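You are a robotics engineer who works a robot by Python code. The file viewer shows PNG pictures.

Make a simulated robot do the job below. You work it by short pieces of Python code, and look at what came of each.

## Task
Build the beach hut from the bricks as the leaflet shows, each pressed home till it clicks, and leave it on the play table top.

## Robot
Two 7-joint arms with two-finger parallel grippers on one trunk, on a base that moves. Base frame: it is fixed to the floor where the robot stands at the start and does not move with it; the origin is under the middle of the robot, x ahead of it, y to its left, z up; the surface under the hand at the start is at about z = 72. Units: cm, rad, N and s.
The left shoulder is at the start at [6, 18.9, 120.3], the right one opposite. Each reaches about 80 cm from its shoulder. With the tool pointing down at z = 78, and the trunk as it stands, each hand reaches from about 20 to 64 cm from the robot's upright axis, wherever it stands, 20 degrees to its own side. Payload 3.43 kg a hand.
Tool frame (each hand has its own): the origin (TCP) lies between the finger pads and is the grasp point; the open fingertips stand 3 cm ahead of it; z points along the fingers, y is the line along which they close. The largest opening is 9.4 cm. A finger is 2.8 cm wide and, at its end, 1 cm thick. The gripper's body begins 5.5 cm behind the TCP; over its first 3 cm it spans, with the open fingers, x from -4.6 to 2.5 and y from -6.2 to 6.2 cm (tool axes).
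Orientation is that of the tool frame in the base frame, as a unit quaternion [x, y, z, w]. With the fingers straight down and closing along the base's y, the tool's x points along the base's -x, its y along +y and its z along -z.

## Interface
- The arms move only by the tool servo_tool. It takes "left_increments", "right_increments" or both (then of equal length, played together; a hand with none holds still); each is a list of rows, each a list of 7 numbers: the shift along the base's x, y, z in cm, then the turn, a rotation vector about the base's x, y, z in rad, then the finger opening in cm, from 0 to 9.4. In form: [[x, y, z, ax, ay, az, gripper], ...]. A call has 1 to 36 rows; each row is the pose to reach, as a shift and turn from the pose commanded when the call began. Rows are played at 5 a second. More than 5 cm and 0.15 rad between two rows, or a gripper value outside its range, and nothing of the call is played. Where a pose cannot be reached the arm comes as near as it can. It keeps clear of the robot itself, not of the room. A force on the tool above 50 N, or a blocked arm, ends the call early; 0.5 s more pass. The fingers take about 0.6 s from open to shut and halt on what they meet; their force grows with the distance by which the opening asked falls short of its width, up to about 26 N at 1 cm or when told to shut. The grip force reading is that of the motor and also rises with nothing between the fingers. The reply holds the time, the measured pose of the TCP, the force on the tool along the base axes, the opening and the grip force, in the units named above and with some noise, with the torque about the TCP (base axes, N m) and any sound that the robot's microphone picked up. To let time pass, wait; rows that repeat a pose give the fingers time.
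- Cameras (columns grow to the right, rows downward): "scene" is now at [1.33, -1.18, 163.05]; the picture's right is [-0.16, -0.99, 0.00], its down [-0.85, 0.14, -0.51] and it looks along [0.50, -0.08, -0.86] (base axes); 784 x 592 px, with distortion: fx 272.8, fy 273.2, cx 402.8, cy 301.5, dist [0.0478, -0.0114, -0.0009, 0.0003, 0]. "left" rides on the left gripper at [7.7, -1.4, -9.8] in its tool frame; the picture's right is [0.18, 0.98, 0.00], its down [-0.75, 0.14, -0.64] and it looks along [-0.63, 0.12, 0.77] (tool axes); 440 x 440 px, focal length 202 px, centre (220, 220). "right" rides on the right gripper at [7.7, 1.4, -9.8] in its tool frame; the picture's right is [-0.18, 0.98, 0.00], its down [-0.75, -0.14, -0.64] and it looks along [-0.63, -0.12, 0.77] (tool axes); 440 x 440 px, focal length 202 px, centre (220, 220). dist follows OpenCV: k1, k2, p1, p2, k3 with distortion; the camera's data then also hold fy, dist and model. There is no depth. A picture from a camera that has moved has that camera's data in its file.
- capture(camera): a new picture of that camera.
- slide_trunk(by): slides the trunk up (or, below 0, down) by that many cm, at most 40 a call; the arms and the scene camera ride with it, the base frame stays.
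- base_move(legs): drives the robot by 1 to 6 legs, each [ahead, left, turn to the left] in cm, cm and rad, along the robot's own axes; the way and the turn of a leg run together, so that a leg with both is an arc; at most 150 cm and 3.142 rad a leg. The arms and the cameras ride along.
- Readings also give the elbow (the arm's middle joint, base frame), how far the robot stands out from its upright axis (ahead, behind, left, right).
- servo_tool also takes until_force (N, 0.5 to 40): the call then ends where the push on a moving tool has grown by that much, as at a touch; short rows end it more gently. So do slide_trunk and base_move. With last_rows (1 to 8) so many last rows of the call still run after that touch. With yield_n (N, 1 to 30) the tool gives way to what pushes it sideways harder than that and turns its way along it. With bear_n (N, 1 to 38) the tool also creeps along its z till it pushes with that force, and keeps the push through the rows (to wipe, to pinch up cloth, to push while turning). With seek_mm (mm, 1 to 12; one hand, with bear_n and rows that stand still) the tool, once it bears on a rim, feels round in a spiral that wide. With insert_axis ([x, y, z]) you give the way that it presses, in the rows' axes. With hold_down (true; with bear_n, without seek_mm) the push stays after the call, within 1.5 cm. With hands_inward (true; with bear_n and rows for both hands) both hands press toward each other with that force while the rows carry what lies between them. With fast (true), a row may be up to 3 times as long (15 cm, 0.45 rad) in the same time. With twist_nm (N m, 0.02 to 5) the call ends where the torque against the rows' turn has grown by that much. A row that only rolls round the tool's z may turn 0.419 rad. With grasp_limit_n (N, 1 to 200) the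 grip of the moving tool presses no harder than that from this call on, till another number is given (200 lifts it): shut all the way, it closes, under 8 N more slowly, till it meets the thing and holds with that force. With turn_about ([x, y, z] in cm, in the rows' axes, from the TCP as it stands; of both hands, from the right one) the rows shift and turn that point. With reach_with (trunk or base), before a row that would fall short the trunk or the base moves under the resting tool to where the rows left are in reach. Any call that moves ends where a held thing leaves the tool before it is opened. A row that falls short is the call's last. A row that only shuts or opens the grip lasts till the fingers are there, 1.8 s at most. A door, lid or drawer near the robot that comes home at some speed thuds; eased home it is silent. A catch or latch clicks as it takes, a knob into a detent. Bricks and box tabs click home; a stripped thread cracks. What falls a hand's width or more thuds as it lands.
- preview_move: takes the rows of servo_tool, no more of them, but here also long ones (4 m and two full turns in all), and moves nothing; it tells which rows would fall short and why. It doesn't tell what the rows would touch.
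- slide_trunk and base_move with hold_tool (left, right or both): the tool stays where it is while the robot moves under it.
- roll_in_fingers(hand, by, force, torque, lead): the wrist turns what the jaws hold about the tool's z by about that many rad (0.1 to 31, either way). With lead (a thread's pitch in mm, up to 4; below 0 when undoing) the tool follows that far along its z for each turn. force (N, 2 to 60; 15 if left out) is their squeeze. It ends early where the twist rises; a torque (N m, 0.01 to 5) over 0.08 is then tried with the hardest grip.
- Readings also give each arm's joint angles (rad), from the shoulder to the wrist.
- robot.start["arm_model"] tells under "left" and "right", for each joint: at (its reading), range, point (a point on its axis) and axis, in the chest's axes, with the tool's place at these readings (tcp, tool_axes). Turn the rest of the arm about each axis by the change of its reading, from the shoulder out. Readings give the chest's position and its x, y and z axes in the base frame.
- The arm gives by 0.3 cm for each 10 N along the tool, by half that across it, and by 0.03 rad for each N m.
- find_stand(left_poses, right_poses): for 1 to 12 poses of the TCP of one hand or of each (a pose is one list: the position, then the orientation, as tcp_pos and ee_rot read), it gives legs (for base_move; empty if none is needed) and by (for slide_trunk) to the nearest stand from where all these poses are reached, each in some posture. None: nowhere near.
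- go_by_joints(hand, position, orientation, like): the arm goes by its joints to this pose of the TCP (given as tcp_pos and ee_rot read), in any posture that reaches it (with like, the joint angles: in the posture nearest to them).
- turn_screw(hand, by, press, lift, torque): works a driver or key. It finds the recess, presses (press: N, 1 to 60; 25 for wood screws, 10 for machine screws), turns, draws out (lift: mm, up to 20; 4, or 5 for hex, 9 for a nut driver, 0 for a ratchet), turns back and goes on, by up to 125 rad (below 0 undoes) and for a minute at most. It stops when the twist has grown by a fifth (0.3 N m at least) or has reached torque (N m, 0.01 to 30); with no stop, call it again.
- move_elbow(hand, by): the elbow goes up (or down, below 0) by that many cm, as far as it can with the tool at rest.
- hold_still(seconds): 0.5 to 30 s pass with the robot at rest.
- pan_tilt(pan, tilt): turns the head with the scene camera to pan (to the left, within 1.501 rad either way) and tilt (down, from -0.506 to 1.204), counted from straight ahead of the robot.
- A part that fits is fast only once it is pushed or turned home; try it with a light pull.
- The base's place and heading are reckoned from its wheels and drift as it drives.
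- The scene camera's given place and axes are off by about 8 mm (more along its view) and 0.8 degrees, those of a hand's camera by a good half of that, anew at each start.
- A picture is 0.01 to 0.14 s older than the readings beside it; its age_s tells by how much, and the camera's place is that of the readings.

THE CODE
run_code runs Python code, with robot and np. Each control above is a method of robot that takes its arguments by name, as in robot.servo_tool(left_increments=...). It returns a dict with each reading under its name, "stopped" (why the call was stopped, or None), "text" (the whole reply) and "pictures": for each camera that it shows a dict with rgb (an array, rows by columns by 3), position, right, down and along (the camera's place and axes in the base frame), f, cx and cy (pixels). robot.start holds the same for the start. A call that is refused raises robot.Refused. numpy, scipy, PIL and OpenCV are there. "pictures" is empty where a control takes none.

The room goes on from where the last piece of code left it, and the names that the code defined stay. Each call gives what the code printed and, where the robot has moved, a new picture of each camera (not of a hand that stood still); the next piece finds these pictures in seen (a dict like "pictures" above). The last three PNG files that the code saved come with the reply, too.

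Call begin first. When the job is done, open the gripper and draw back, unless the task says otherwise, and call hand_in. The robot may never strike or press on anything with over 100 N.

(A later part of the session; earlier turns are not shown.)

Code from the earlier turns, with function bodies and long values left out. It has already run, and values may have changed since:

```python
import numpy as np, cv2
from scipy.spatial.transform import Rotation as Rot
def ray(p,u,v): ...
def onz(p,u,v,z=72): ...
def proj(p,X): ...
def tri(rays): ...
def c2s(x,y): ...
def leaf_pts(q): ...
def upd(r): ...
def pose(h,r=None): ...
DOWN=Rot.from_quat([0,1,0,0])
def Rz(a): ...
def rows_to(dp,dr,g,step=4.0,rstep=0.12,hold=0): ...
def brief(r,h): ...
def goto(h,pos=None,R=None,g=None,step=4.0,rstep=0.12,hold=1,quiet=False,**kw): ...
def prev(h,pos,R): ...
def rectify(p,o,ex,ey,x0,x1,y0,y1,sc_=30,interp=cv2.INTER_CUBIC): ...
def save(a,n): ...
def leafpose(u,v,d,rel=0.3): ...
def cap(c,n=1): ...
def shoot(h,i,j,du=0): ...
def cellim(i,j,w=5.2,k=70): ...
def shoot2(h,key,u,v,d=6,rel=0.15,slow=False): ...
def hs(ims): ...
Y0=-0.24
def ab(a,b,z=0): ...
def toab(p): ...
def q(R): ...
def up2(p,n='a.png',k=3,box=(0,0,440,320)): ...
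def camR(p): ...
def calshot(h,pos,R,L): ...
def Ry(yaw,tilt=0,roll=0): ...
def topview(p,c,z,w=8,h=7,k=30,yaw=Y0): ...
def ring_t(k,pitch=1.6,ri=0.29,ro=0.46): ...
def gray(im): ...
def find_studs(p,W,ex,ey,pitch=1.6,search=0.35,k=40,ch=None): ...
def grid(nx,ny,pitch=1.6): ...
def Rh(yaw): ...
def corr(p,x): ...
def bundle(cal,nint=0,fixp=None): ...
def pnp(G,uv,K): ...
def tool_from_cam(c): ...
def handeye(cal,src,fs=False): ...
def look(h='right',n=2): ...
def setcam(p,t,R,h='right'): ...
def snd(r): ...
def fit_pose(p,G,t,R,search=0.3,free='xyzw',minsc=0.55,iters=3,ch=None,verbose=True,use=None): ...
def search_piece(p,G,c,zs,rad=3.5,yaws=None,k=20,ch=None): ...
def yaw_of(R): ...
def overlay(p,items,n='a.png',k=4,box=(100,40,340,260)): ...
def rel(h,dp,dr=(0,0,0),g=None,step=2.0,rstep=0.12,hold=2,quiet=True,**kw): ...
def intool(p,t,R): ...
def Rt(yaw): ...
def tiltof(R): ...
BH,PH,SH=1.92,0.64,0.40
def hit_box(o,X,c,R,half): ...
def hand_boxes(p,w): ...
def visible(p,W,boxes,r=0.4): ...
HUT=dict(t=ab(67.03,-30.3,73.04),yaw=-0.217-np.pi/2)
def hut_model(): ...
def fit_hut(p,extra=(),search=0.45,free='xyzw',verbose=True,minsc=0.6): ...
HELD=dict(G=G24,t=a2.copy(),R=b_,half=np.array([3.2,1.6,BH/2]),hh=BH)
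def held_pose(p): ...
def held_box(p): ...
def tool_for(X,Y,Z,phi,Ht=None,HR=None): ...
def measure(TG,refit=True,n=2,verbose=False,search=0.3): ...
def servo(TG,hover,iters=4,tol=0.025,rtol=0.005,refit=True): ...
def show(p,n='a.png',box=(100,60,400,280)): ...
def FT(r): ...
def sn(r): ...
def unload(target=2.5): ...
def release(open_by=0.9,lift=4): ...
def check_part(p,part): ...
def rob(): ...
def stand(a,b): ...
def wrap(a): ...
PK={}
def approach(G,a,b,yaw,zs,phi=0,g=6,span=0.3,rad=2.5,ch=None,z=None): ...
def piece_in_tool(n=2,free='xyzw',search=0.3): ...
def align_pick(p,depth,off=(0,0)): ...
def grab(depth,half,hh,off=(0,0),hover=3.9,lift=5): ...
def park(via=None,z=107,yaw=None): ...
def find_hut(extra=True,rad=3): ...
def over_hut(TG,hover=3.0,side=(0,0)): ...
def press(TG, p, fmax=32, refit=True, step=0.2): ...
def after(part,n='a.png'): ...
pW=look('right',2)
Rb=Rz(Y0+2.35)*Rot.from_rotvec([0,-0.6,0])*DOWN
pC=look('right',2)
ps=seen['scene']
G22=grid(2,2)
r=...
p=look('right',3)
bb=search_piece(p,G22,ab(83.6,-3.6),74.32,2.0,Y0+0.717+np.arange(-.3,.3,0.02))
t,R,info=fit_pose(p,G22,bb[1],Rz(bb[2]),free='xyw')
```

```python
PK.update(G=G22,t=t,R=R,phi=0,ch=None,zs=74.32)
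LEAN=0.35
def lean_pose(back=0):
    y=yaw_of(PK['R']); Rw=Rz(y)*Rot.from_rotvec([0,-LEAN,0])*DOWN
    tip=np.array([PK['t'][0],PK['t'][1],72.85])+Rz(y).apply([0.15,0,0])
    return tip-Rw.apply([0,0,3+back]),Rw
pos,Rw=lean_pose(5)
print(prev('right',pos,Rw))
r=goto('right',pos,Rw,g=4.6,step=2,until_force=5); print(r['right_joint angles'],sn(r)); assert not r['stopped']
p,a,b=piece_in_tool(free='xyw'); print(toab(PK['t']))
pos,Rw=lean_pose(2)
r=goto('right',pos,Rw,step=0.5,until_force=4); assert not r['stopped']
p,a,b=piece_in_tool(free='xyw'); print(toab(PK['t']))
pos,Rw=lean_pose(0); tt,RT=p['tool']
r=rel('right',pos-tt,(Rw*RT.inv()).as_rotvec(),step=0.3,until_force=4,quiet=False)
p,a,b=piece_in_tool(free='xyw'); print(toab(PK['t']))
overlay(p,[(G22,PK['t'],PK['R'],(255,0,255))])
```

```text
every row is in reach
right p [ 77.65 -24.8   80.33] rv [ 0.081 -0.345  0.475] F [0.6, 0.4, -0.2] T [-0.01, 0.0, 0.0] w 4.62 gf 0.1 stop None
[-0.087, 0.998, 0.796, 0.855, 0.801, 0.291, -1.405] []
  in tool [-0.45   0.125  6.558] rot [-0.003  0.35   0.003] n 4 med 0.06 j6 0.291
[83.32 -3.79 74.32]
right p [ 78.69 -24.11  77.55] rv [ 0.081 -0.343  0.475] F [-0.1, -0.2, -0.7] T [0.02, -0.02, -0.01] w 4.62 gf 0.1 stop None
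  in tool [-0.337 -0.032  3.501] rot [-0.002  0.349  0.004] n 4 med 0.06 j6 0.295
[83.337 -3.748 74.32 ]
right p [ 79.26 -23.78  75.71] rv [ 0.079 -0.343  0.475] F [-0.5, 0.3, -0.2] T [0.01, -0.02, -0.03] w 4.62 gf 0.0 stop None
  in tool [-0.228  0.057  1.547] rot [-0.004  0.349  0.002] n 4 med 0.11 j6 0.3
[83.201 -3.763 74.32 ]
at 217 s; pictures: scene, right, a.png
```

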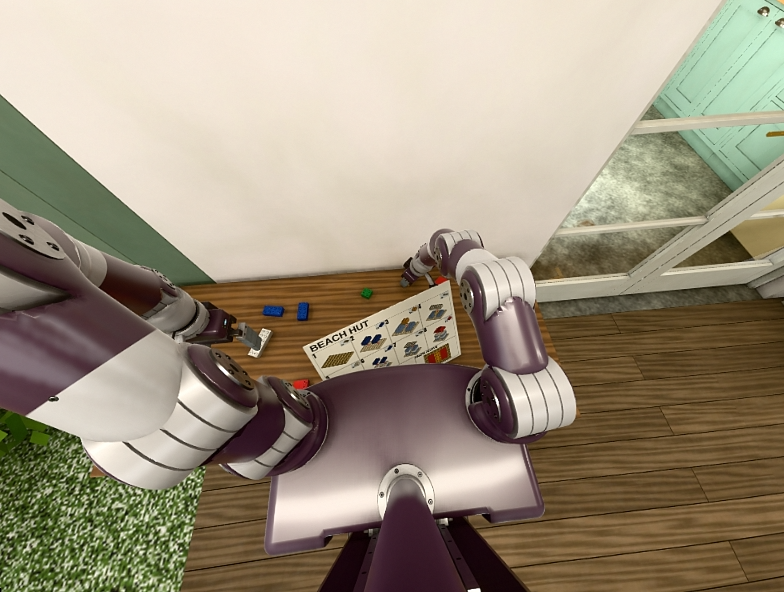

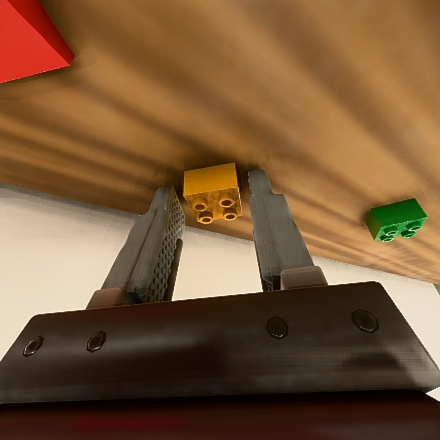

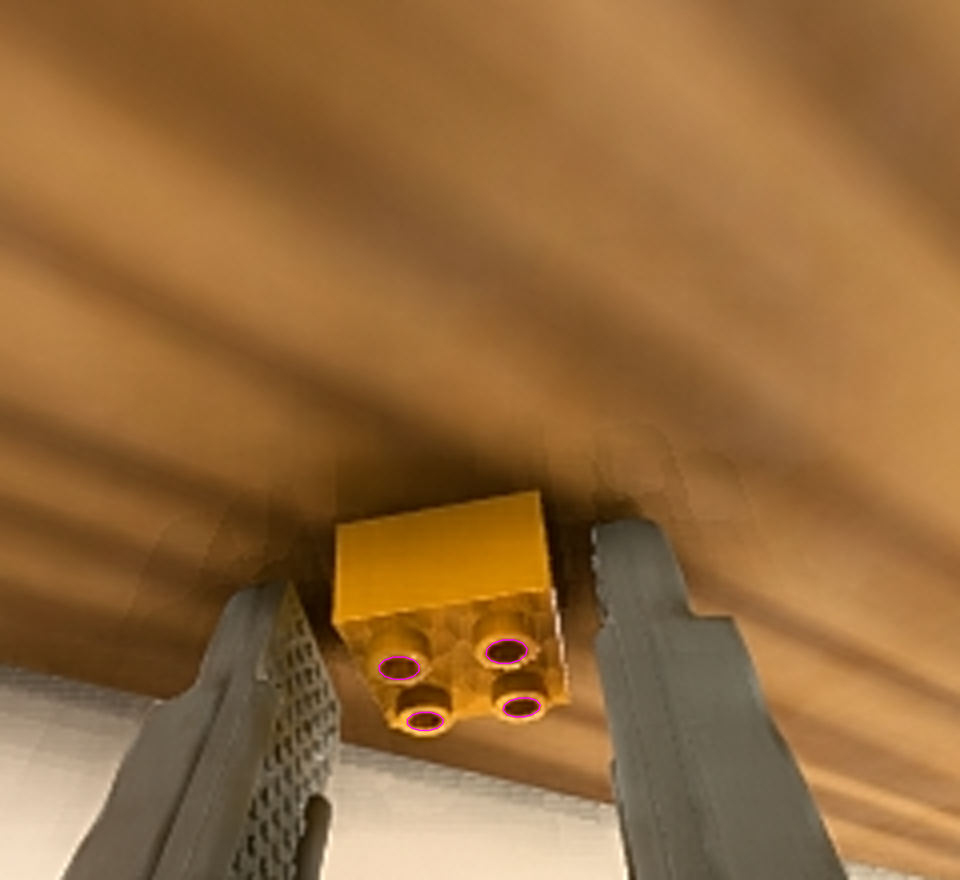

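```python
r=rel('right',[0,0,0],g=0,hold=3); print('closed',r['right_gripper_width'],r['right_grip_force'],FT(r),sn(r))
p,a,b=piece_in_tool(free='xyw'); ORG=(a.copy(),b); zgrip=p['tool'][0][2]
r=rel('right',[0,0,3],step=1,quiet=False)
r=goto('right',ab(79,-6,85),Ry(0.717),step=2); assert not r['stopped']
r=goto('right',ab(78.5,-6,106),Ry(0.717),step=3); assert not r['stopped']
park()
stand(14,-10)
Rw=Rz(Y0+0.0)*Rot.from_rotvec([0,-LEAN,0])*DOWN
r=goto('right',ab(54,-35,100),Ry(0),step=3.5)
print(prev('right',ab(54,-35,80),Rw))
r=goto('right',ab(54,-35,84),Ry(0),step=3.5); print(r['right_joint angles'])
```

```text
closed 3.08 26.1 F [0.3, 0.1, 0.4] T [-0.02, -0.01, -0.03] []
  in tool [-0.26  -0.025  1.561] rot [-0.001  0.352 -0.011] n 4 med 0.27 j6 0.302
right p [ 79.38 -23.88  78.95] rv [ 0.083 -0.345  0.473] F [-0.3, -0.6, 0.0] T [0.03, -0.02, -0.02] w 3.08 gf 25.7 stop None
right p [ 75.32 -24.61  84.98] rv [-0.002  0.     0.476] F [-0.1, -0.4, 0.6] T [-0.01, 0.01, 0.0] w 3.08 gf 26.2 stop None
right p [ 74.85 -24.26 105.73] rv [-0.004  0.002  0.476] F [0.0, -0.6, -0.4] T [0.01, -0.01, 0.01] w 3.08 gf 26.2 stop None
parked [ 67.755 -17.218 107.07 ] [0.098, 0.204, 0.457, 1.784, 0.009, 0.691, -0.103] w 3.08 []
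stand [13.774 -9.756  0.   ] -0.271 None []
right p [ 44.12 -46.79 100.09] rv [ 0.     0.    -0.241] F [-0.9, 0.4, 0.3] T [0.04, 0.01, 0.01] w 3.08 gf 26.2 stop None
right hand would fall short: row 6 (row 6: joint 3 at its end (1 is at the shoulder); short by 2.9 cm and 0.052 rad; another posture of the arm reaches the last pose; with reach_with the robot looks for a place from which the rows are in reach)
right p [ 44.09 -46.97  84.18] rv [ 0.    -0.002 -0.241] F [-0.5, -0.4, -0.2] T [0.0, 0.02, 0.03] w 3.08 gf 26.6 stop None
[0.157, 0.735, 0.7, 1.536, 0.0, 0.169, -0.182]
at 230 s; pictures: scene, right, left
```

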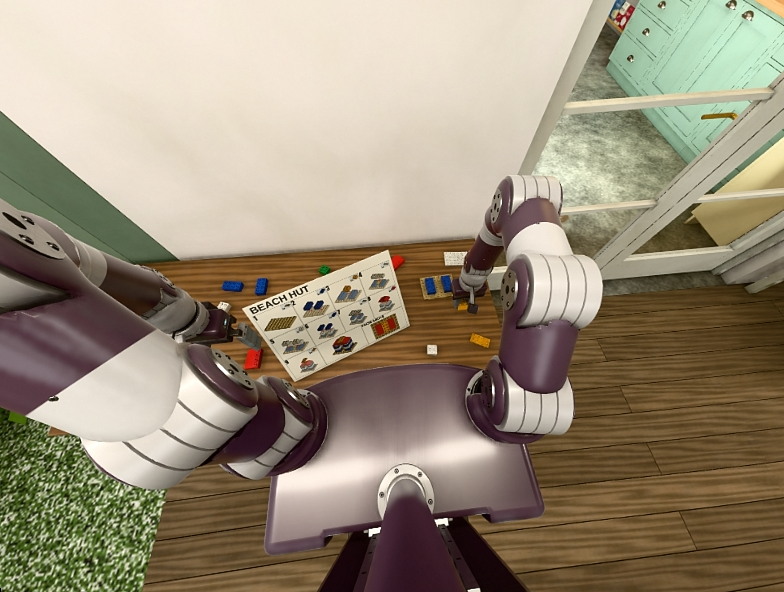

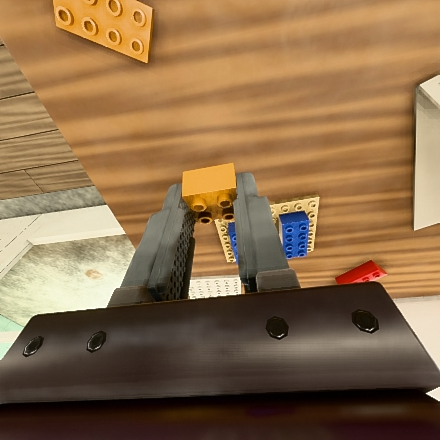

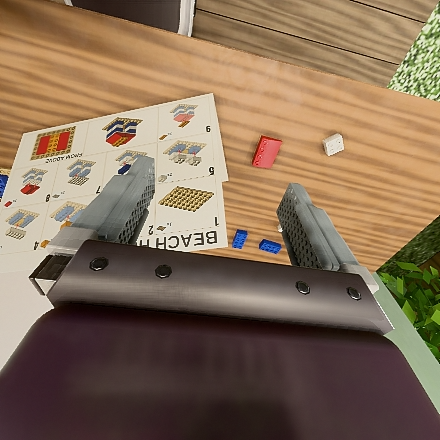

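```python
r=upd(robot.move_elbow(hand='right',by=-4)); print(r['right_joint angles'],sn(r))
r=goto('right',ab(55,-35,84),Ry(np.pi/2)); print(r['right_joint angles'])
Rw=Rz(Y0+np.pi/2)*Rot.from_rotvec([0,-LEAN,0])*DOWN
t=prev('right',ab(55,-36,zgrip),Rw); print(t); assert 'every row' in t
r=goto('right',ab(55,-36,zgrip+1.0),Rw,step=2,hold=2); print(r['right_joint angles'])
r=rel('right',[0,0,-1.3],step=0.1,until_force=2.0,quiet=False); print(sn(r),zgrip)
r=rel('right',[0,0,0],g=4.8,hold=3,quiet=False)
p=look('right',2); tt,RT=p['tool']; tO=tt+RT.apply(ORG[0]); tO[2]=74.32
PK.update(t=tO,R=Rz(Y0+np.pi/2))
p,a,b=piece_in_tool(free='xyw')
r=rel('right',[0,0,4.5],step=1.5,quiet=False)
r=goto('right',PK['t']+[0,0,6],Rt(yaw_of(PK['R'])),step=2,hold=2); print(r['right_joint angles'])
p,a,b=piece_in_tool()
overlay(p,[(G22,PK['t'],PK['R'],(255,0,255))])
```

```text
[0.157, 0.318, 1.531, 0.81, 0.0, 0.482, -0.182] []
right p [ 45.01 -46.77  83.83] rv [-0.004 -0.002  1.33 ] F [0.3, 0.2, 0.1] T [0.01, -0.03, -0.01] w 3.08 gf 26.1 stop None
[0.148, 0.396, 1.428, 0.855, 0.002, 0.459, -1.745]
every row is in reach
right p [ 45.03 -48.1   76.73] rv [ 0.236 -0.299  1.321] F [0.3, -0.3, -0.9] T [0.01, 0.0, -0.01] w 3.08 gf 26.5 stop None
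[0.361, 0.845, 1.306, 0.532, 0.543, 0.67, -2.428]
right p [ 45.06 -48.21  75.69] rv [ 0.236 -0.299  1.321] F [0.3, 0.1, 0.2] T [-0.02, 0.01, 0.01] w 3.08 gf 26.4 stop stopped in row 12 (right hand): the force on the tool changed by as much as was asked; the commanded pose now lies on the row's line, as far along as the tool got
["stopped in row 12 (right hand): the force on the tool changed by as much as was asked; the commanded pose now lies on the row's line, as far along as the tool got"] 75.69592684657465
right p [ 44.92 -48.17  75.69] rv [ 0.238 -0.299  1.321] F [-0.3, -0.2, -0.5] T [0.0, 0.02, -0.02] w 4.79 gf 0.1 stop None
  in tool [-0.301 -0.042  1.617] rot [ 0.001  0.355 -0.   ] n 4 med 0.06 j6 0.667
right p [ 44.97 -48.13  80.15] rv [ 0.236 -0.299  1.321] F [0.0, 0.5, -0.7] T [-0.02, 0.01, -0.01] w 4.79 gf 0.1 stop None
right p [ 45.36 -47.5   80.31] rv [ 0.    -0.004  1.333] F [0.2, 0.3, -0.1] T [-0.01, 0.02, 0.02] w 4.79 gf 0.1 stop None
[0.162, 0.569, 1.36, 0.798, 0.009, 0.412, -1.768]
  in tool [-0.016  0.105  6.03 ] rot [-0.002  0.002 -0.001] n 4 med 0.05 j6 0.412
at 243 s; pictures: scene, right, a.png
```

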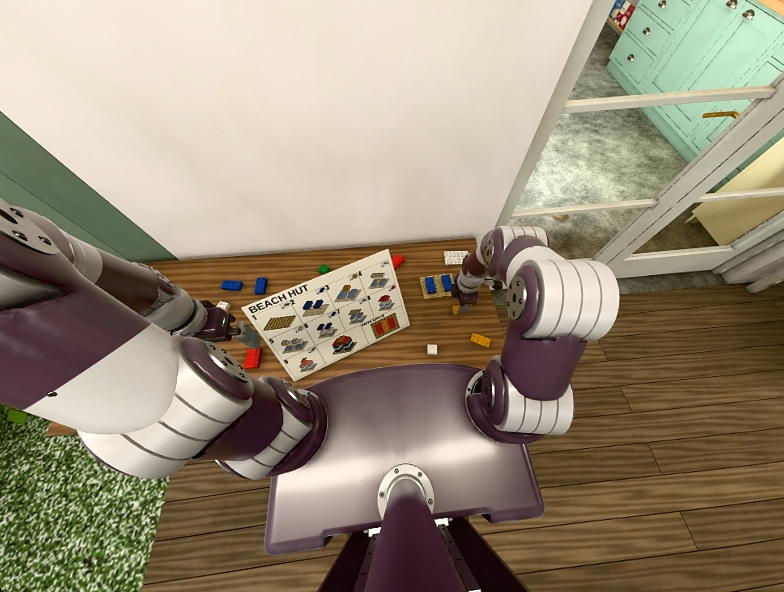

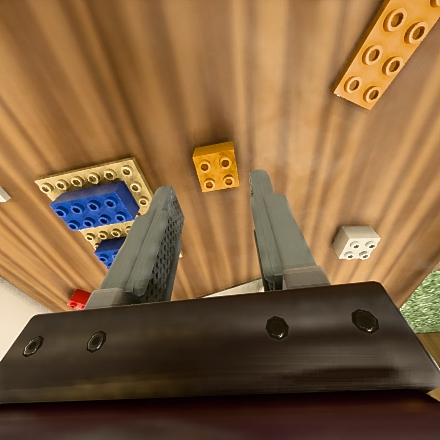

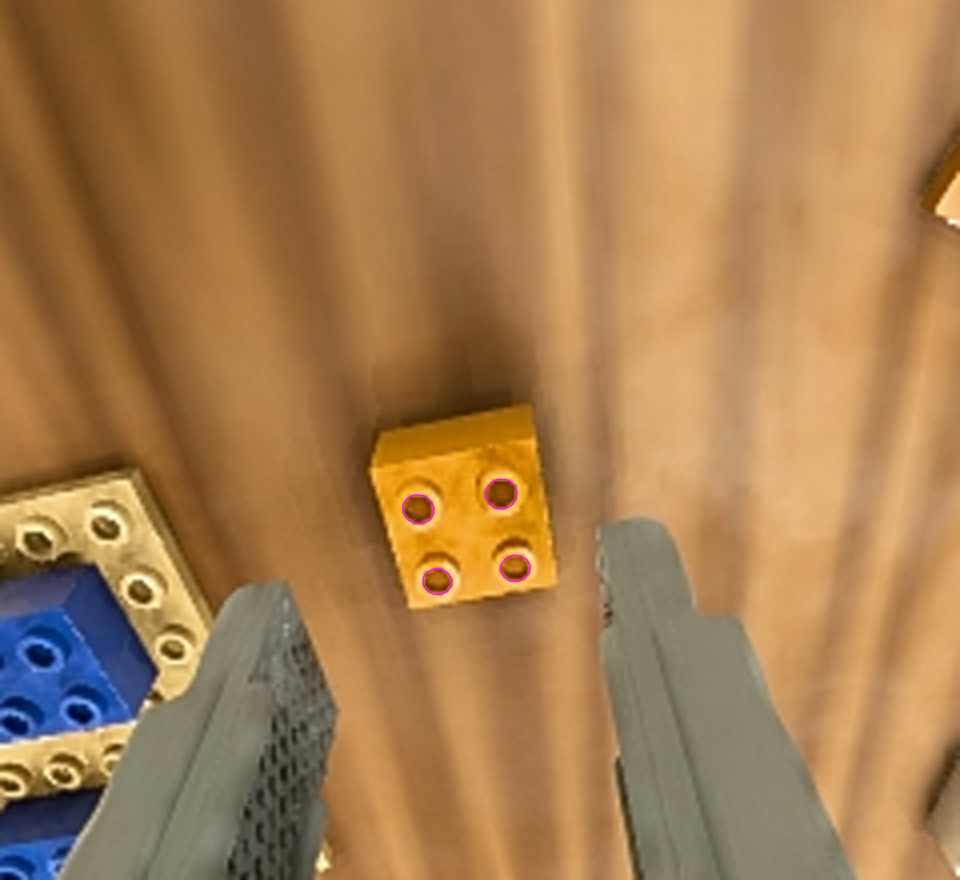

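```python
DEP=1.5
p,a,b=piece_in_tool(); align_pick(p,3.9); p,a,b=piece_in_tool()
align_pick(p,DEP+0.3); p,a,b=piece_in_tool()
for k in range(4):
    r=align_pick(p,DEP); p,a,b=piece_in_tool(3)
    if abs(a[0])<0.035 and abs(a[1])<0.08 and abs(a[2]-DEP)<0.08: break
print('z of studs',PK['t'][2])
r=rel('right',[0,0,0],g=0,hold=3); print('closed',r['right_gripper_width'],r['right_grip_force'],FT(r),sn(r))
p,a,b=piece_in_tool(4); print('z of studs',PK['t'][2]); a0=a.copy()
p,a1,b1=piece_in_tool(4,free='xyw')
overlay(p,[(G22,PK['t'],PK['R'],(255,0,255))],k=8,box=(150,130,280,250))
```

```text
in tool [-0.015  0.105  6.029] rot [-0.002  0.002 -0.001] n 4 med 0.04 j6 0.412
  in tool [ 0.04  -0.068  3.926] rot [ 0.003 -0.005 -0.007] n 4 med 0.06 j6 0.389
  in tool [0.033 0.082 1.817] rot [0.002 0.003 0.006] n 4 med 0.05 j6 0.375
  in tool [-0.079 -0.031  1.458] rot [0.003 0.002 0.007] n 4 med 0.04 j6 0.37
  in tool [-0.041  0.009  1.5  ] rot [-0.004  0.001 -0.004] n 4 med 0.05 j6 0.36
  in tool [0.021 0.01  1.488] rot [-0.004 -0.006 -0.002] n 4 med 0.06 j6 0.36
z of studs 74.3899304515569
closed 3.06 26.3 F [0.7, 0.0, -0.1] T [0.01, -0.04, -0.04] []
  in tool [ 0.011 -0.029  1.533] rot [-0.001 -0.007  0.   ] n 4 med 0.29 j6 0.361
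z of studs 74.36321399501374
  in tool [ 0.011 -0.029  1.533] rot [-0.001 -0.007  0.   ] n 4 med 0.30 j6 0.361
at 249 s; pictures: scene, right, a.png
```

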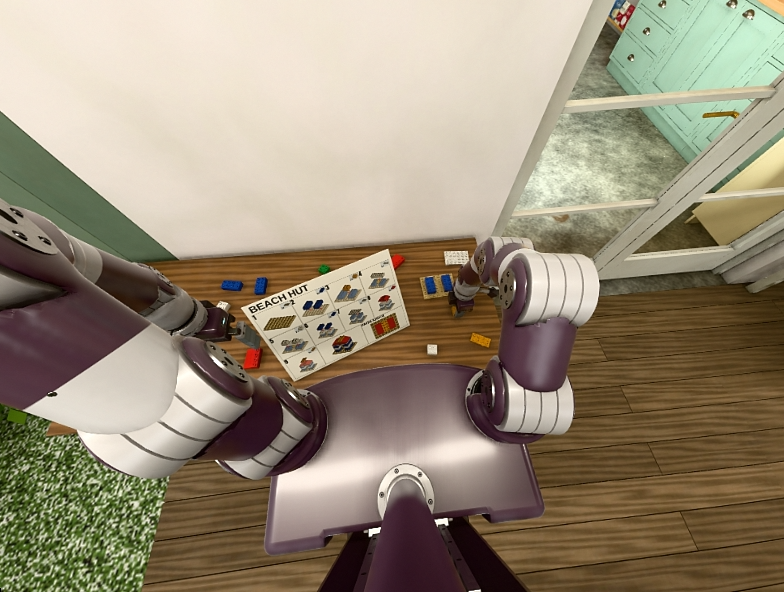

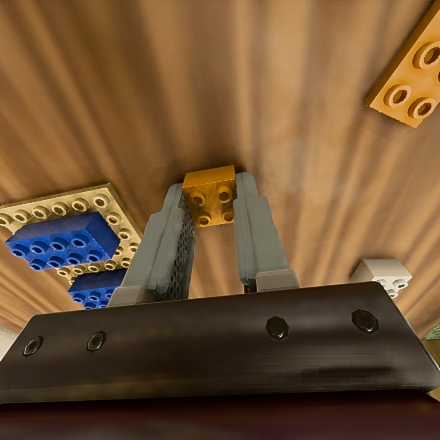

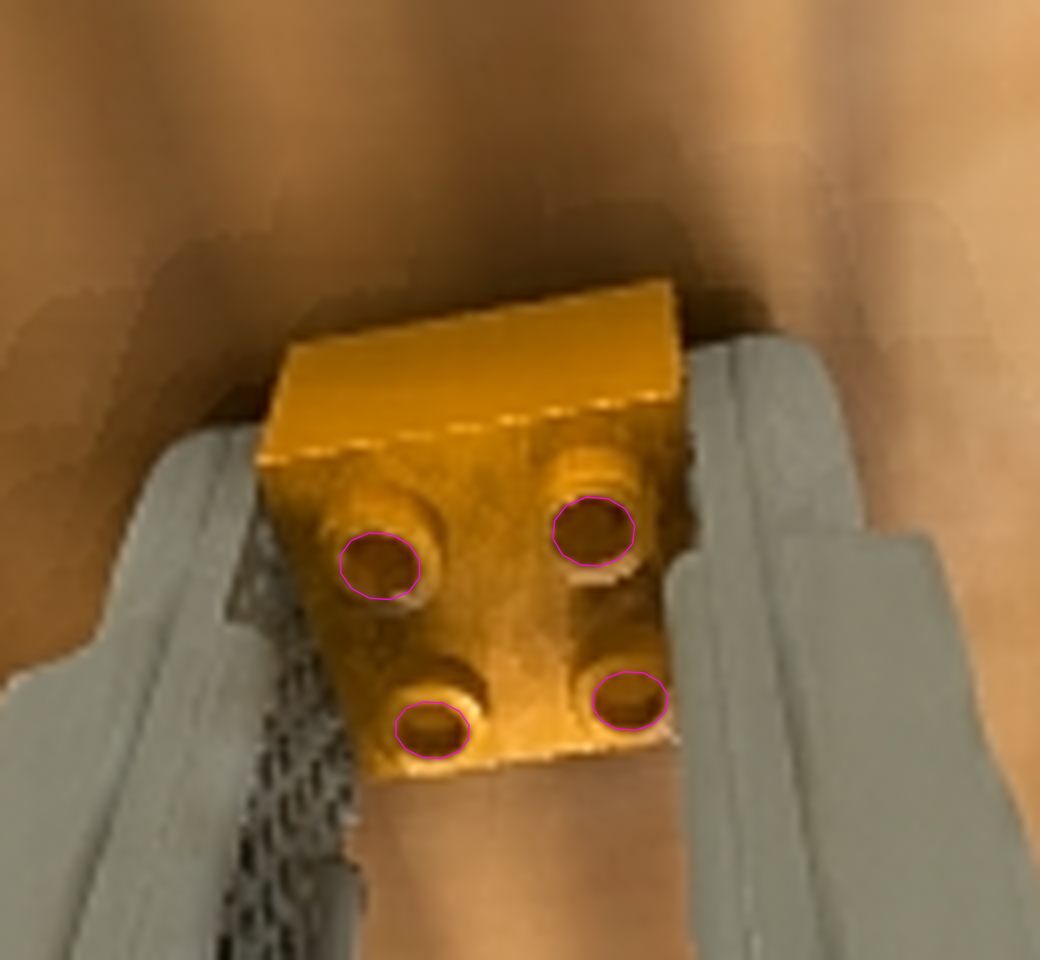

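```python
HELD.clear(); HELD.update(G=G22,t=np.array([0.018,-0.03,1.505]),R=Rot.from_rotvec([-0.002,-0.006,0])*DOWN.inv(),half=np.array([1.6,1.6,BH/2]),hh=BH,ch=None)
rel('right',[0,0,10],step=2.5)
r=upd(robot.base_move(legs=[[7,0,0.03]])); print(toab(rob()[0]),rob()[1],sn(r))
TG=(0,1.6,BH,np.pi)
tt,RT=tool_for(TG[0],TG[1],TG[2]+6,TG[3])
r=goto('right',tt,RT,step=2.5,hold=2); print(r['right_joint angles'])
p=look('right',2)
t,R,info=fit_hut(p,[held_box(p)],0.7); print(toab(t),HUT['yaw']+np.pi/2)
p['info']=info; show(p,box=(80,40,380,280))
```

```text
[20.816 -9.885  0.   ] -0.236 []
right p [ 59.42 -45.84  82.44] rv [-0.006  0.004  1.36 ] F [-1.1, 0.2, -0.5] T [-0.01, 0.02, -0.01] w 3.06 gf 26.1 stop None
[0.045, 0.668, 1.208, 0.7, -0.012, 0.56, -1.63]
  fit n 25 of 27 med 0.18 max 0.42 px score 0.77
[ 66.823 -30.714  73.046] -0.22080570366951258
at 254 s; pictures: scene, right, left, a.png
```

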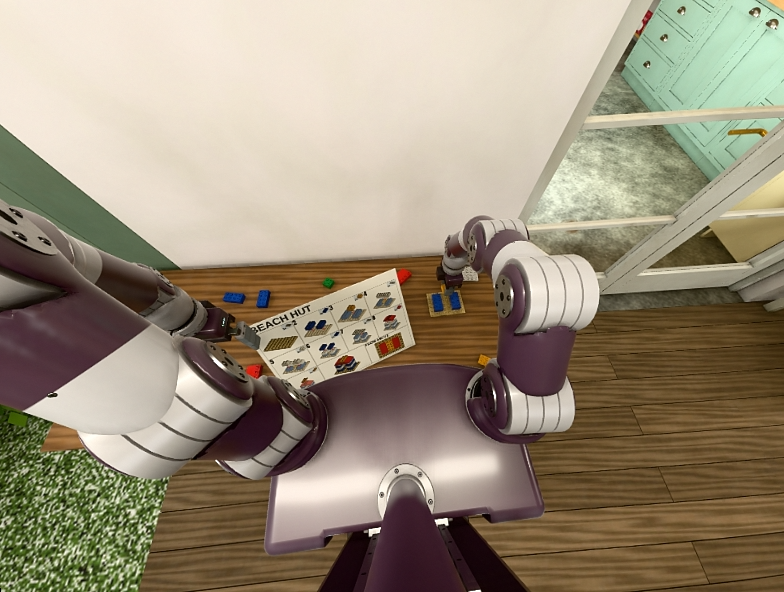

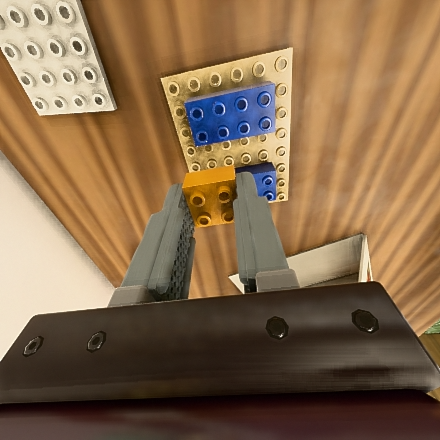

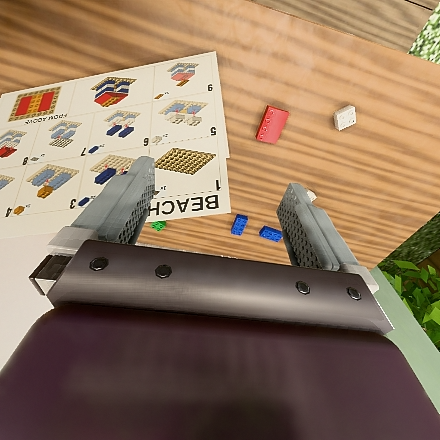

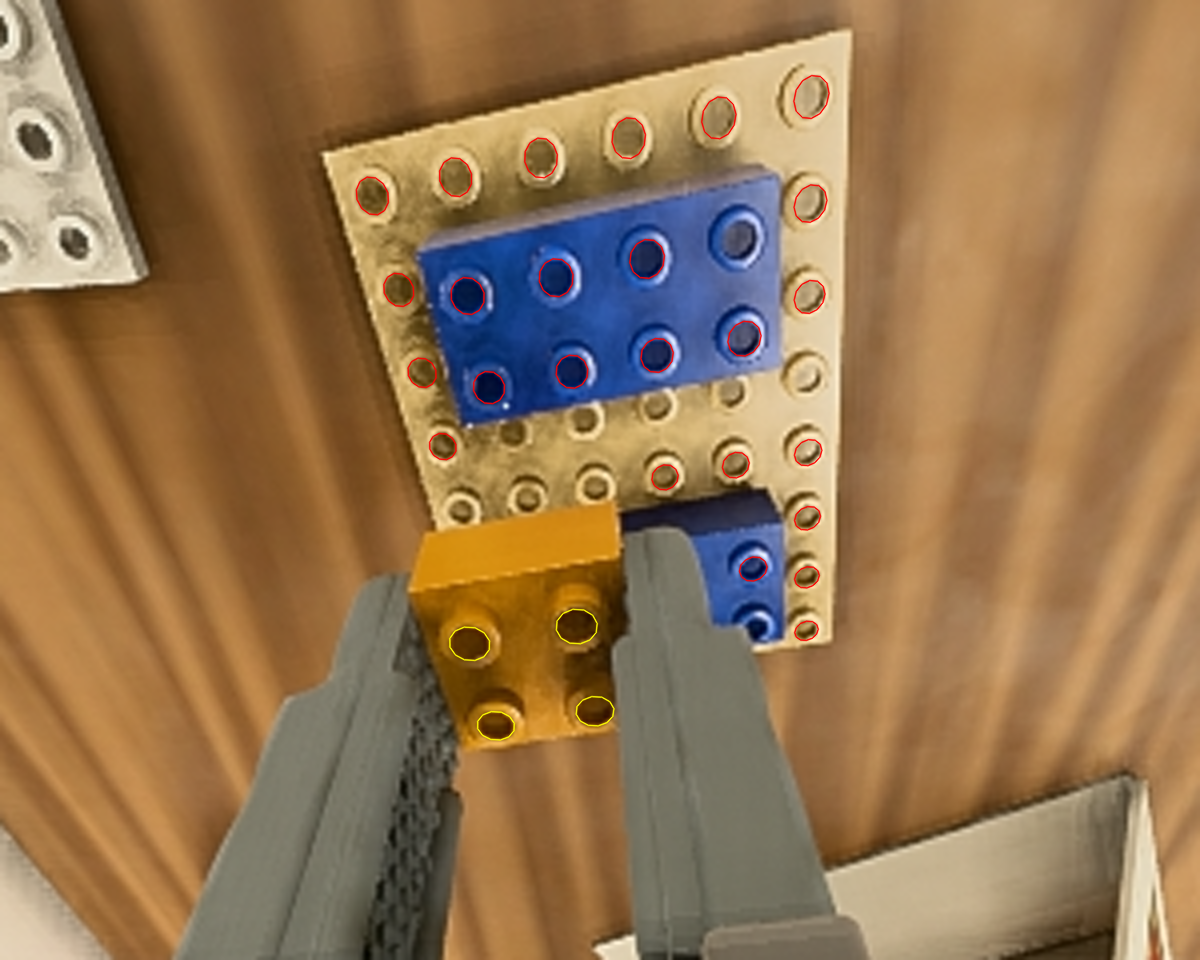

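```python
def lower(TG,p,to=0.7,step=0.3,refit=True,fstop=2.5):
    for k in range(20):
        if p['e'][2]<to+0.08: return p,True
        e=Rz(HUT['yaw']).apply(p['e']*[0.7,0.7,0]); dz=min(step,p['e'][2]-to)
        r=rel('right',[-e[0],-e[1],-dz],hold=3); print(FT(r),sn(r)); p=measure(TG,refit)
        if r['right_ft_force'][2]>fstop: return p,False
    return p,False
p=servo(TG,3.2,2,tol=0.1,rtol=0.01)
p=servo(TG,2.15,6,tol=0.02,rtol=0.004)
show(p,box=(80,40,380,280))
p,ok=lower(TG,p,0.7,0.25); print(ok)
show(p,'b.png',box=(80,40,380,280))
```

```text
err [-0.181  0.257  5.977] rot [-0.001 -0.001  0.01 ] hutn 25 med 0.18 | inhand d [ 0.013  0.004 -0.007] yaw -0.0060 n 4
err [0.071 0.032 3.192] rot [-0.001  0.001  0.001] hutn 21 med 0.16 | inhand d [ 0.024  0.008 -0.023] yaw -0.0078 n 4
err [0.07  0.032 3.192] rot [-0.001  0.001  0.001] hutn 21 med 0.17 | inhand d [ 0.024  0.008 -0.023] yaw -0.0079 n 4
err [-0.043  0.004  2.077] rot [-0.001  0.003 -0.007] hutn 18 med 0.21 | inhand d [ 0.025  0.008 -0.027] yaw -0.0066 n 4
err [-0.082 -0.001  2.188] rot [0.007 0.001 0.001] hutn 18 med 0.19 | inhand d [ 0.015  0.007 -0.009] yaw -0.0090 n 4
err [0.051 0.057 2.109] rot [-0.004 -0.004  0.001] hutn 20 med 0.17 | inhand d [ 0.024  0.007 -0.023] yaw -0.0062 n 4
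err [ 0.004 -0.062  2.118] rot [-0.004 -0.004  0.002] hutn 22 med 0.27 | inhand d [ 0.024  0.009 -0.02 ] yaw -0.0053 n 4
err [ 0.036 -0.029  2.152] rot [-0.002  0.006  0.001] hutn 21 med 0.18 | inhand d [ 0.023  0.007 -0.022] yaw -0.0063 n 4
err [-0.022  0.046  2.187] rot [ 0.004 -0.006 -0.008] hutn 20 med 0.21 | inhand d [ 0.031  0.012 -0.034] yaw -0.0077 n 4
F [-0.6, -1.0, 0.7] T [-0.02, 0.01, 0.02] []
err [-0.051  0.029  2.013] rot [ 0.005 -0.005 -0.008] hutn 18 med 0.16 | inhand d [ 0.023  0.008 -0.022] yaw -0.0079 n 4
F [-0.4, -0.6, -0.5] T [-0.01, -0.02, 0.04] []
err [-0.001  0.001  1.737] rot [ 0.003 -0.005 -0.007] hutn 20 med 0.16 | inhand d [ 0.027  0.008 -0.027] yaw -0.0085 n 4
F [-0.7, -0.8, 0.8] T [-0.01, 0.03, 0.02] []
err [-0.044  0.009  1.49 ] rot [ 0.004 -0.005 -0.007] hutn 19 med 0.15 | inhand d [ 0.025  0.008 -0.022] yaw -0.0093 n 4
F [0.0, -0.2, -0.9] T [0.01, -0.01, -0.03] []
err [-0.005 -0.024  1.31 ] rot [ 0.005 -0.005 -0.005] hutn 18 med 0.15 | inhand d [ 0.023  0.008 -0.019] yaw -0.0096 n 4
F [-0.4, -0.2, -0.5] T [0.01, -0.01, 0.04] []
err [-0.02   0.058  1.035] rot [ 0.004 -0.006 -0.006] hutn 19 med 0.21 | inhand d [ 0.03   0.012 -0.033] yaw -0.0091 n 4
F [0.6, -0.6, -0.6] T [0.01, 0.02, -0.02] []
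err [0.    0.029 0.836] rot [ 0.003 -0.005 -0.004] hutn 18 med 0.22 | inhand d [ 0.023  0.009 -0.022] yaw -0.0079 n 4
F [0.9, 1.4, 0.0] T [-0.05, 0.0, 0.02] []
err [-0.033  0.002  0.649] rot [ 0.004 -0.006 -0.003] hutn 20 med 0.20 | inhand d [ 0.015  0.005 -0.008] yaw -0.0082 n 4
True
at 267 s; pictures: scene, right, a.png, b.png
```

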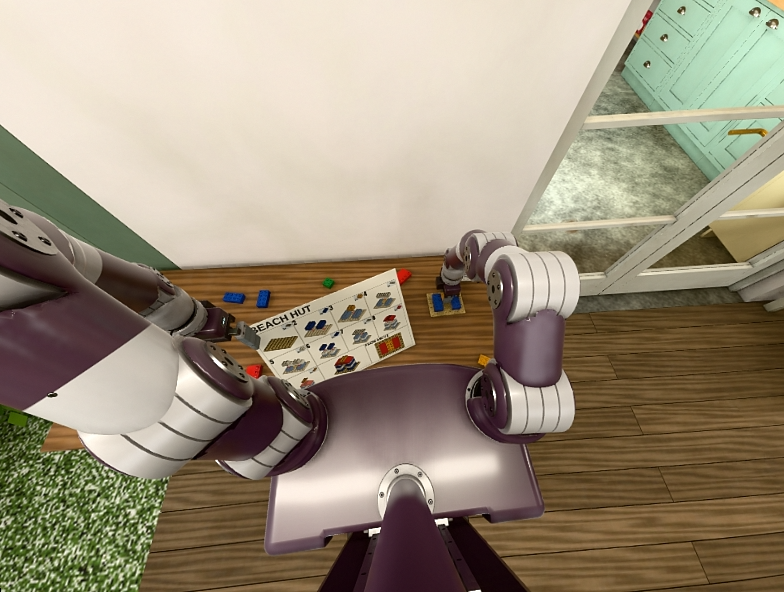

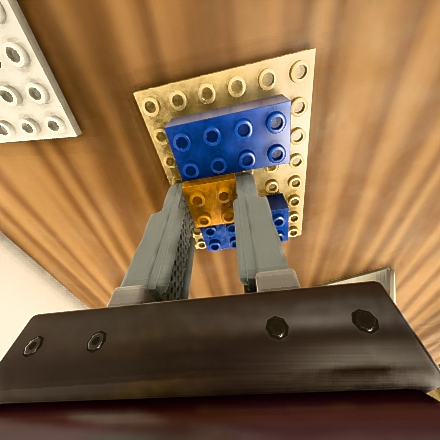

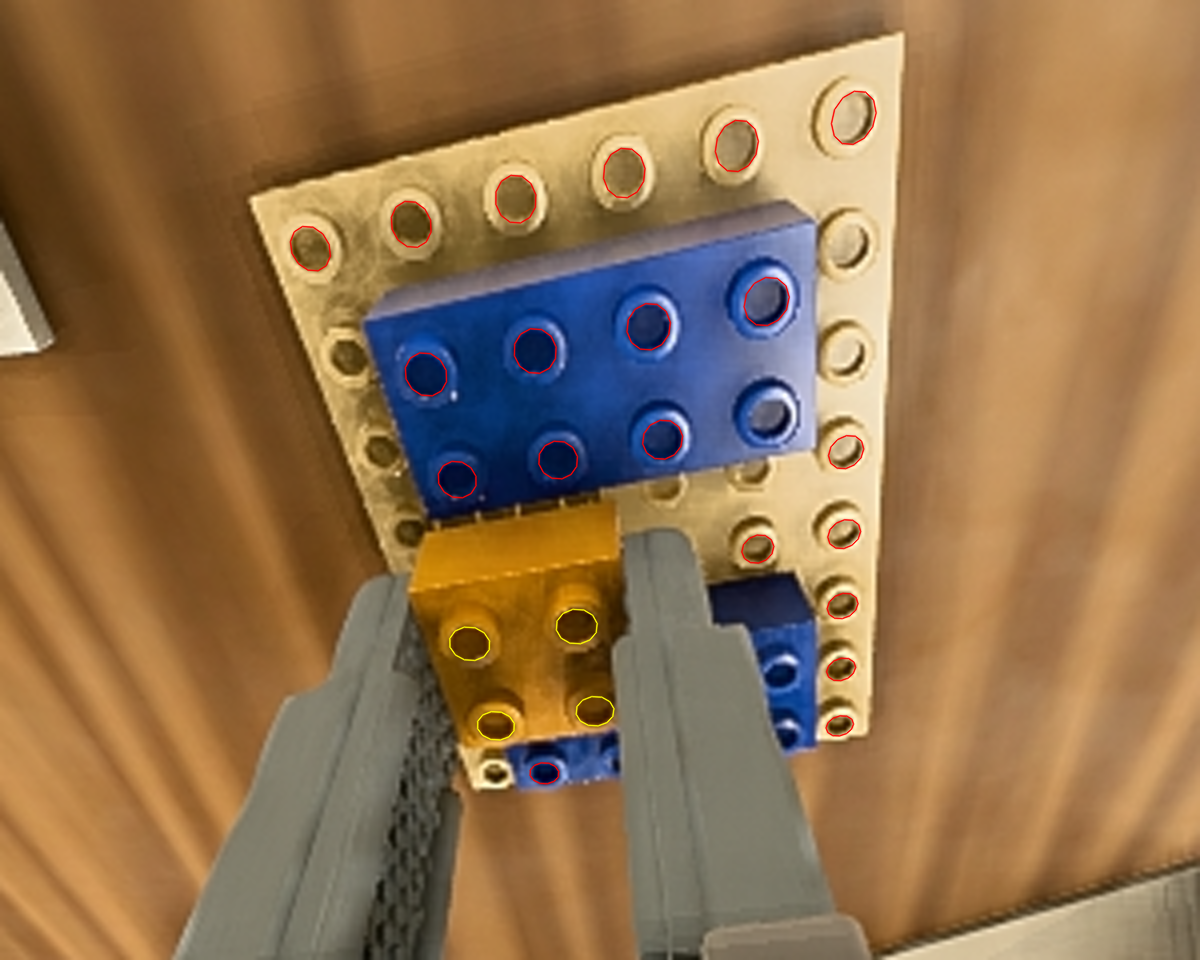

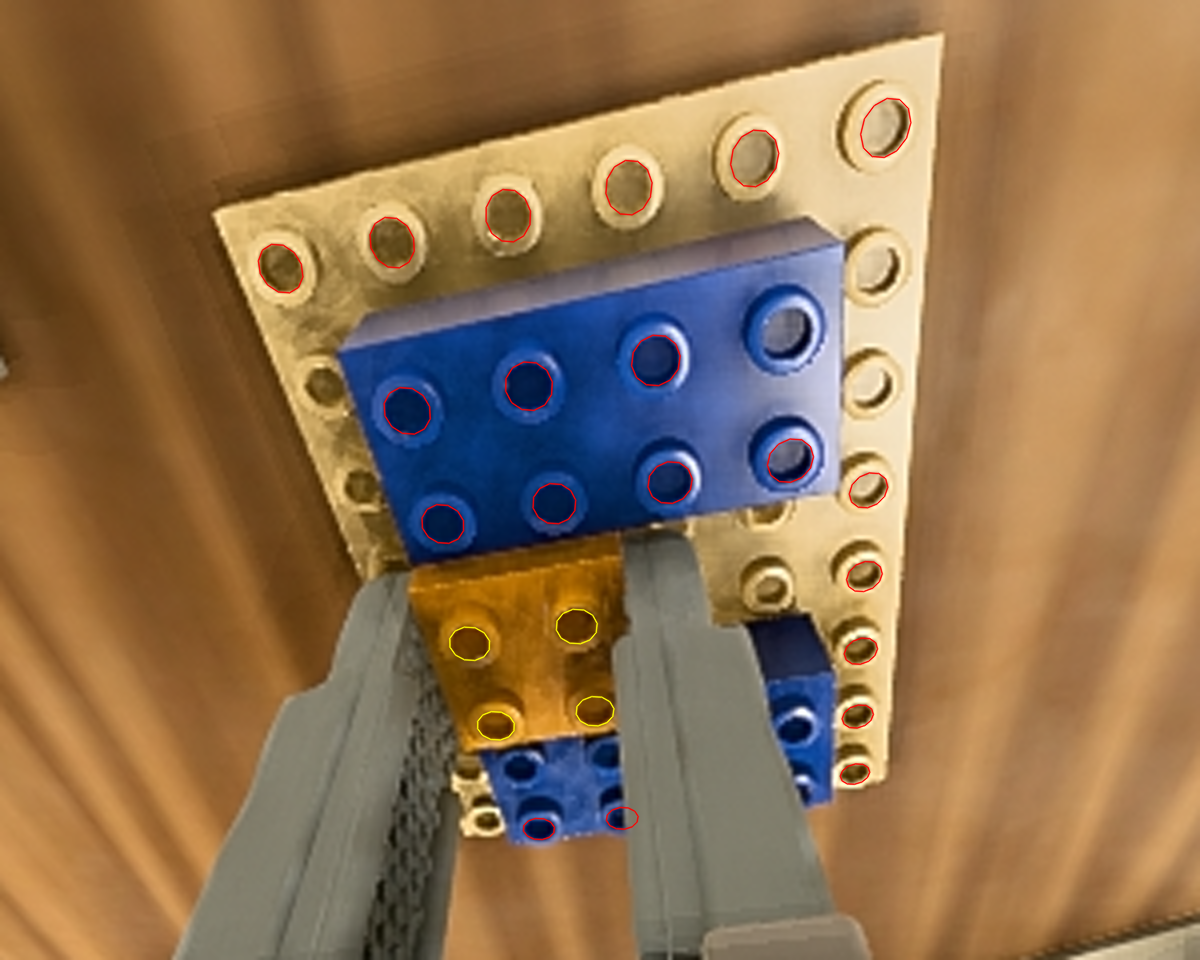

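```python
p,ok=press(TG,p,fmax=28); print(ok)
if ok:
    release(0.8)
    after(('orange22',0,1.6,BH,2,2,BH,G22))
else: show(p)
```

```text
F [-0.8, 0.7, -0.3] T [0.0, 0.0, 0.0] []
err [-0.044 -0.019  0.381] rot [ 0.004 -0.005 -0.001] hutn 20 med 0.16 | inhand d [ 0.012  0.003 -0.004] yaw -0.0079 n 4
F [-0.6, 0.2, 2.9] T [-0.02, 0.04, 0.0] []
err [-0.02  -0.002  0.288] rot [ 0.004 -0.005  0.002] hutn 19 med 0.18 | inhand d [ 0.013  0.006 -0.006] yaw -0.0083 n 4
F [-0.8, 1.5, 7.8] T [0.05, 0.09, 0.01] []
err [-0.018 -0.002  0.243] rot [ 0.006 -0.005  0.003] hutn 20 med 0.21 | inhand d [ 0.011  0.006 -0.005] yaw -0.0073 n 4
F [-0.9, 1.5, 9.2] T [0.07, 0.03, 0.01] []
err [-0.017 -0.001  0.143] rot [ 0.005 -0.005  0.003] hutn 20 med 0.20 | inhand d [ 0.01   0.006 -0.003] yaw -0.0074 n 4
F [-0.3, 1.8, 11.0] T [0.01, 0.06, 0.01] ['heard: click']
err [-0.015  0.001 -0.031] rot [ 0.005 -0.004  0.002] hutn 19 med 0.20 | inhand d [0.004 0.001 0.006] yaw -0.0069 n 4
True
  unload F [0.3, 0.6, 2.7] T [-0.05, 0.02, -0.01] []
  open 3.82 F [0.0, 0.7, -0.2] T [0.01, 0.03, 0.0] []
  lift F [0.0, 0.1, -0.4] T [0.01, -0.01, 0.0] []
  fit n 32 of 36 med 0.16 max 0.46 px score 0.81
[ 66.659 -30.821  73.094] -0.2290500004623417
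  check orange22 off [ 0.055 -0.012  0.071] yaw 0.0014 n 4 med 0.13
at 275 s; pictures: scene, right, a.png
```

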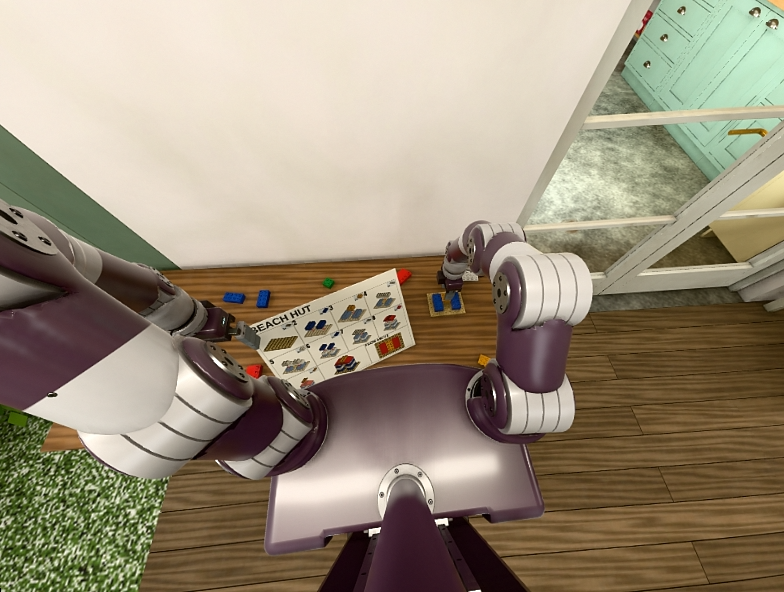

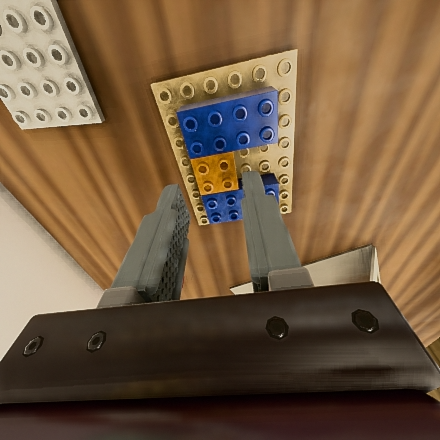

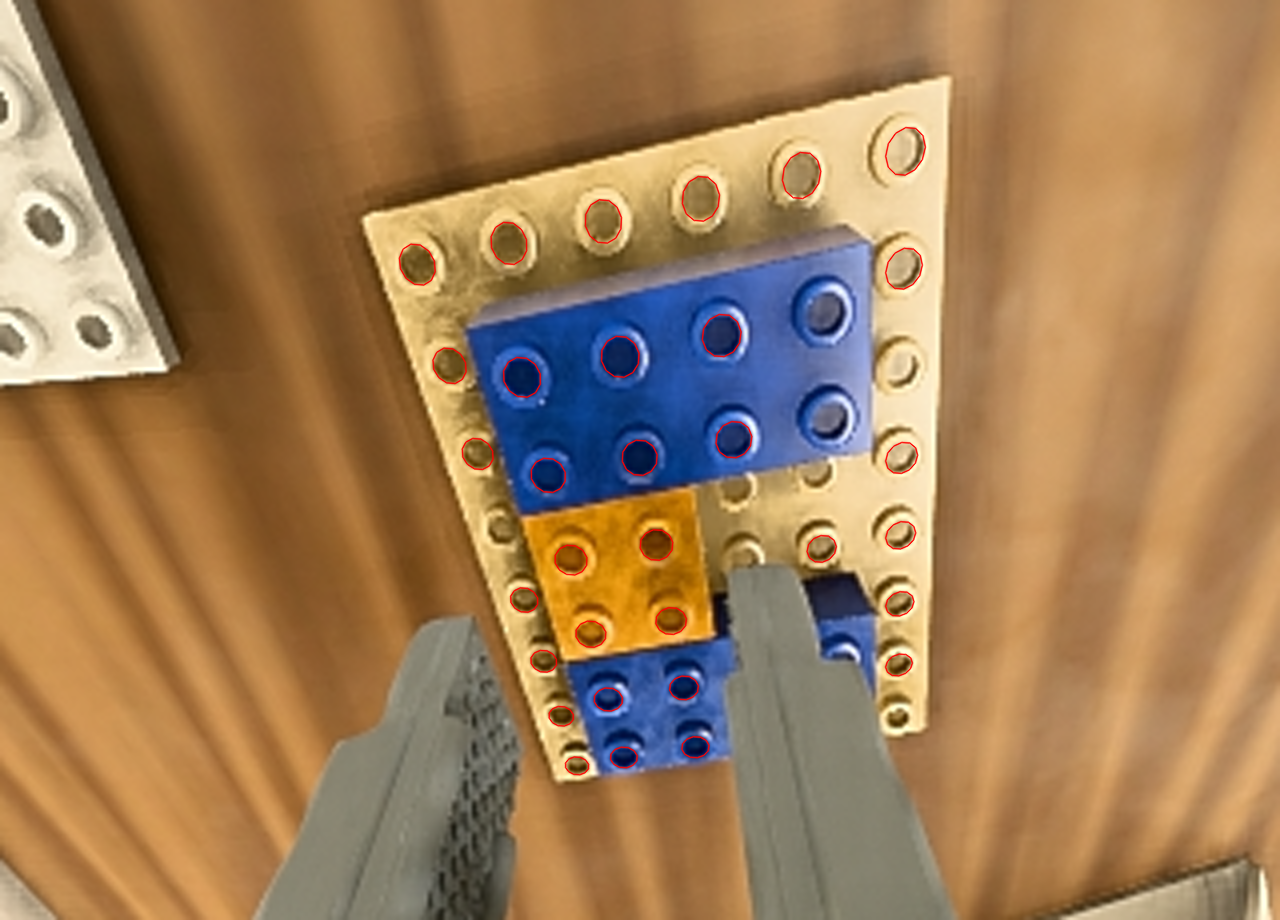

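```python
park()
stand(17,54)
G26=grid(6,2)
approach(G26,64.2,49.8,-0.37,74.32,g=4.6);
```

```text
parked [ 62.701 -31.777 106.75 ] [0.091, -0.033, 0.894, 1.477, 0.0, 0.803, -0.096] w 3.82 []
stand [16.968 54.135  0.   ] -0.23 None []
[-0.328, 0.925, 0.829, 0.885, -0.005, 0.501, 0.714] [] None
  fit n 12 of 12 med 0.10 max 0.30 px score 0.79
search 0.60 piece [64.606 49.798 74.323] yaw -0.4028647624860563
at 288 s; pictures: scene, right, left, a.png
```

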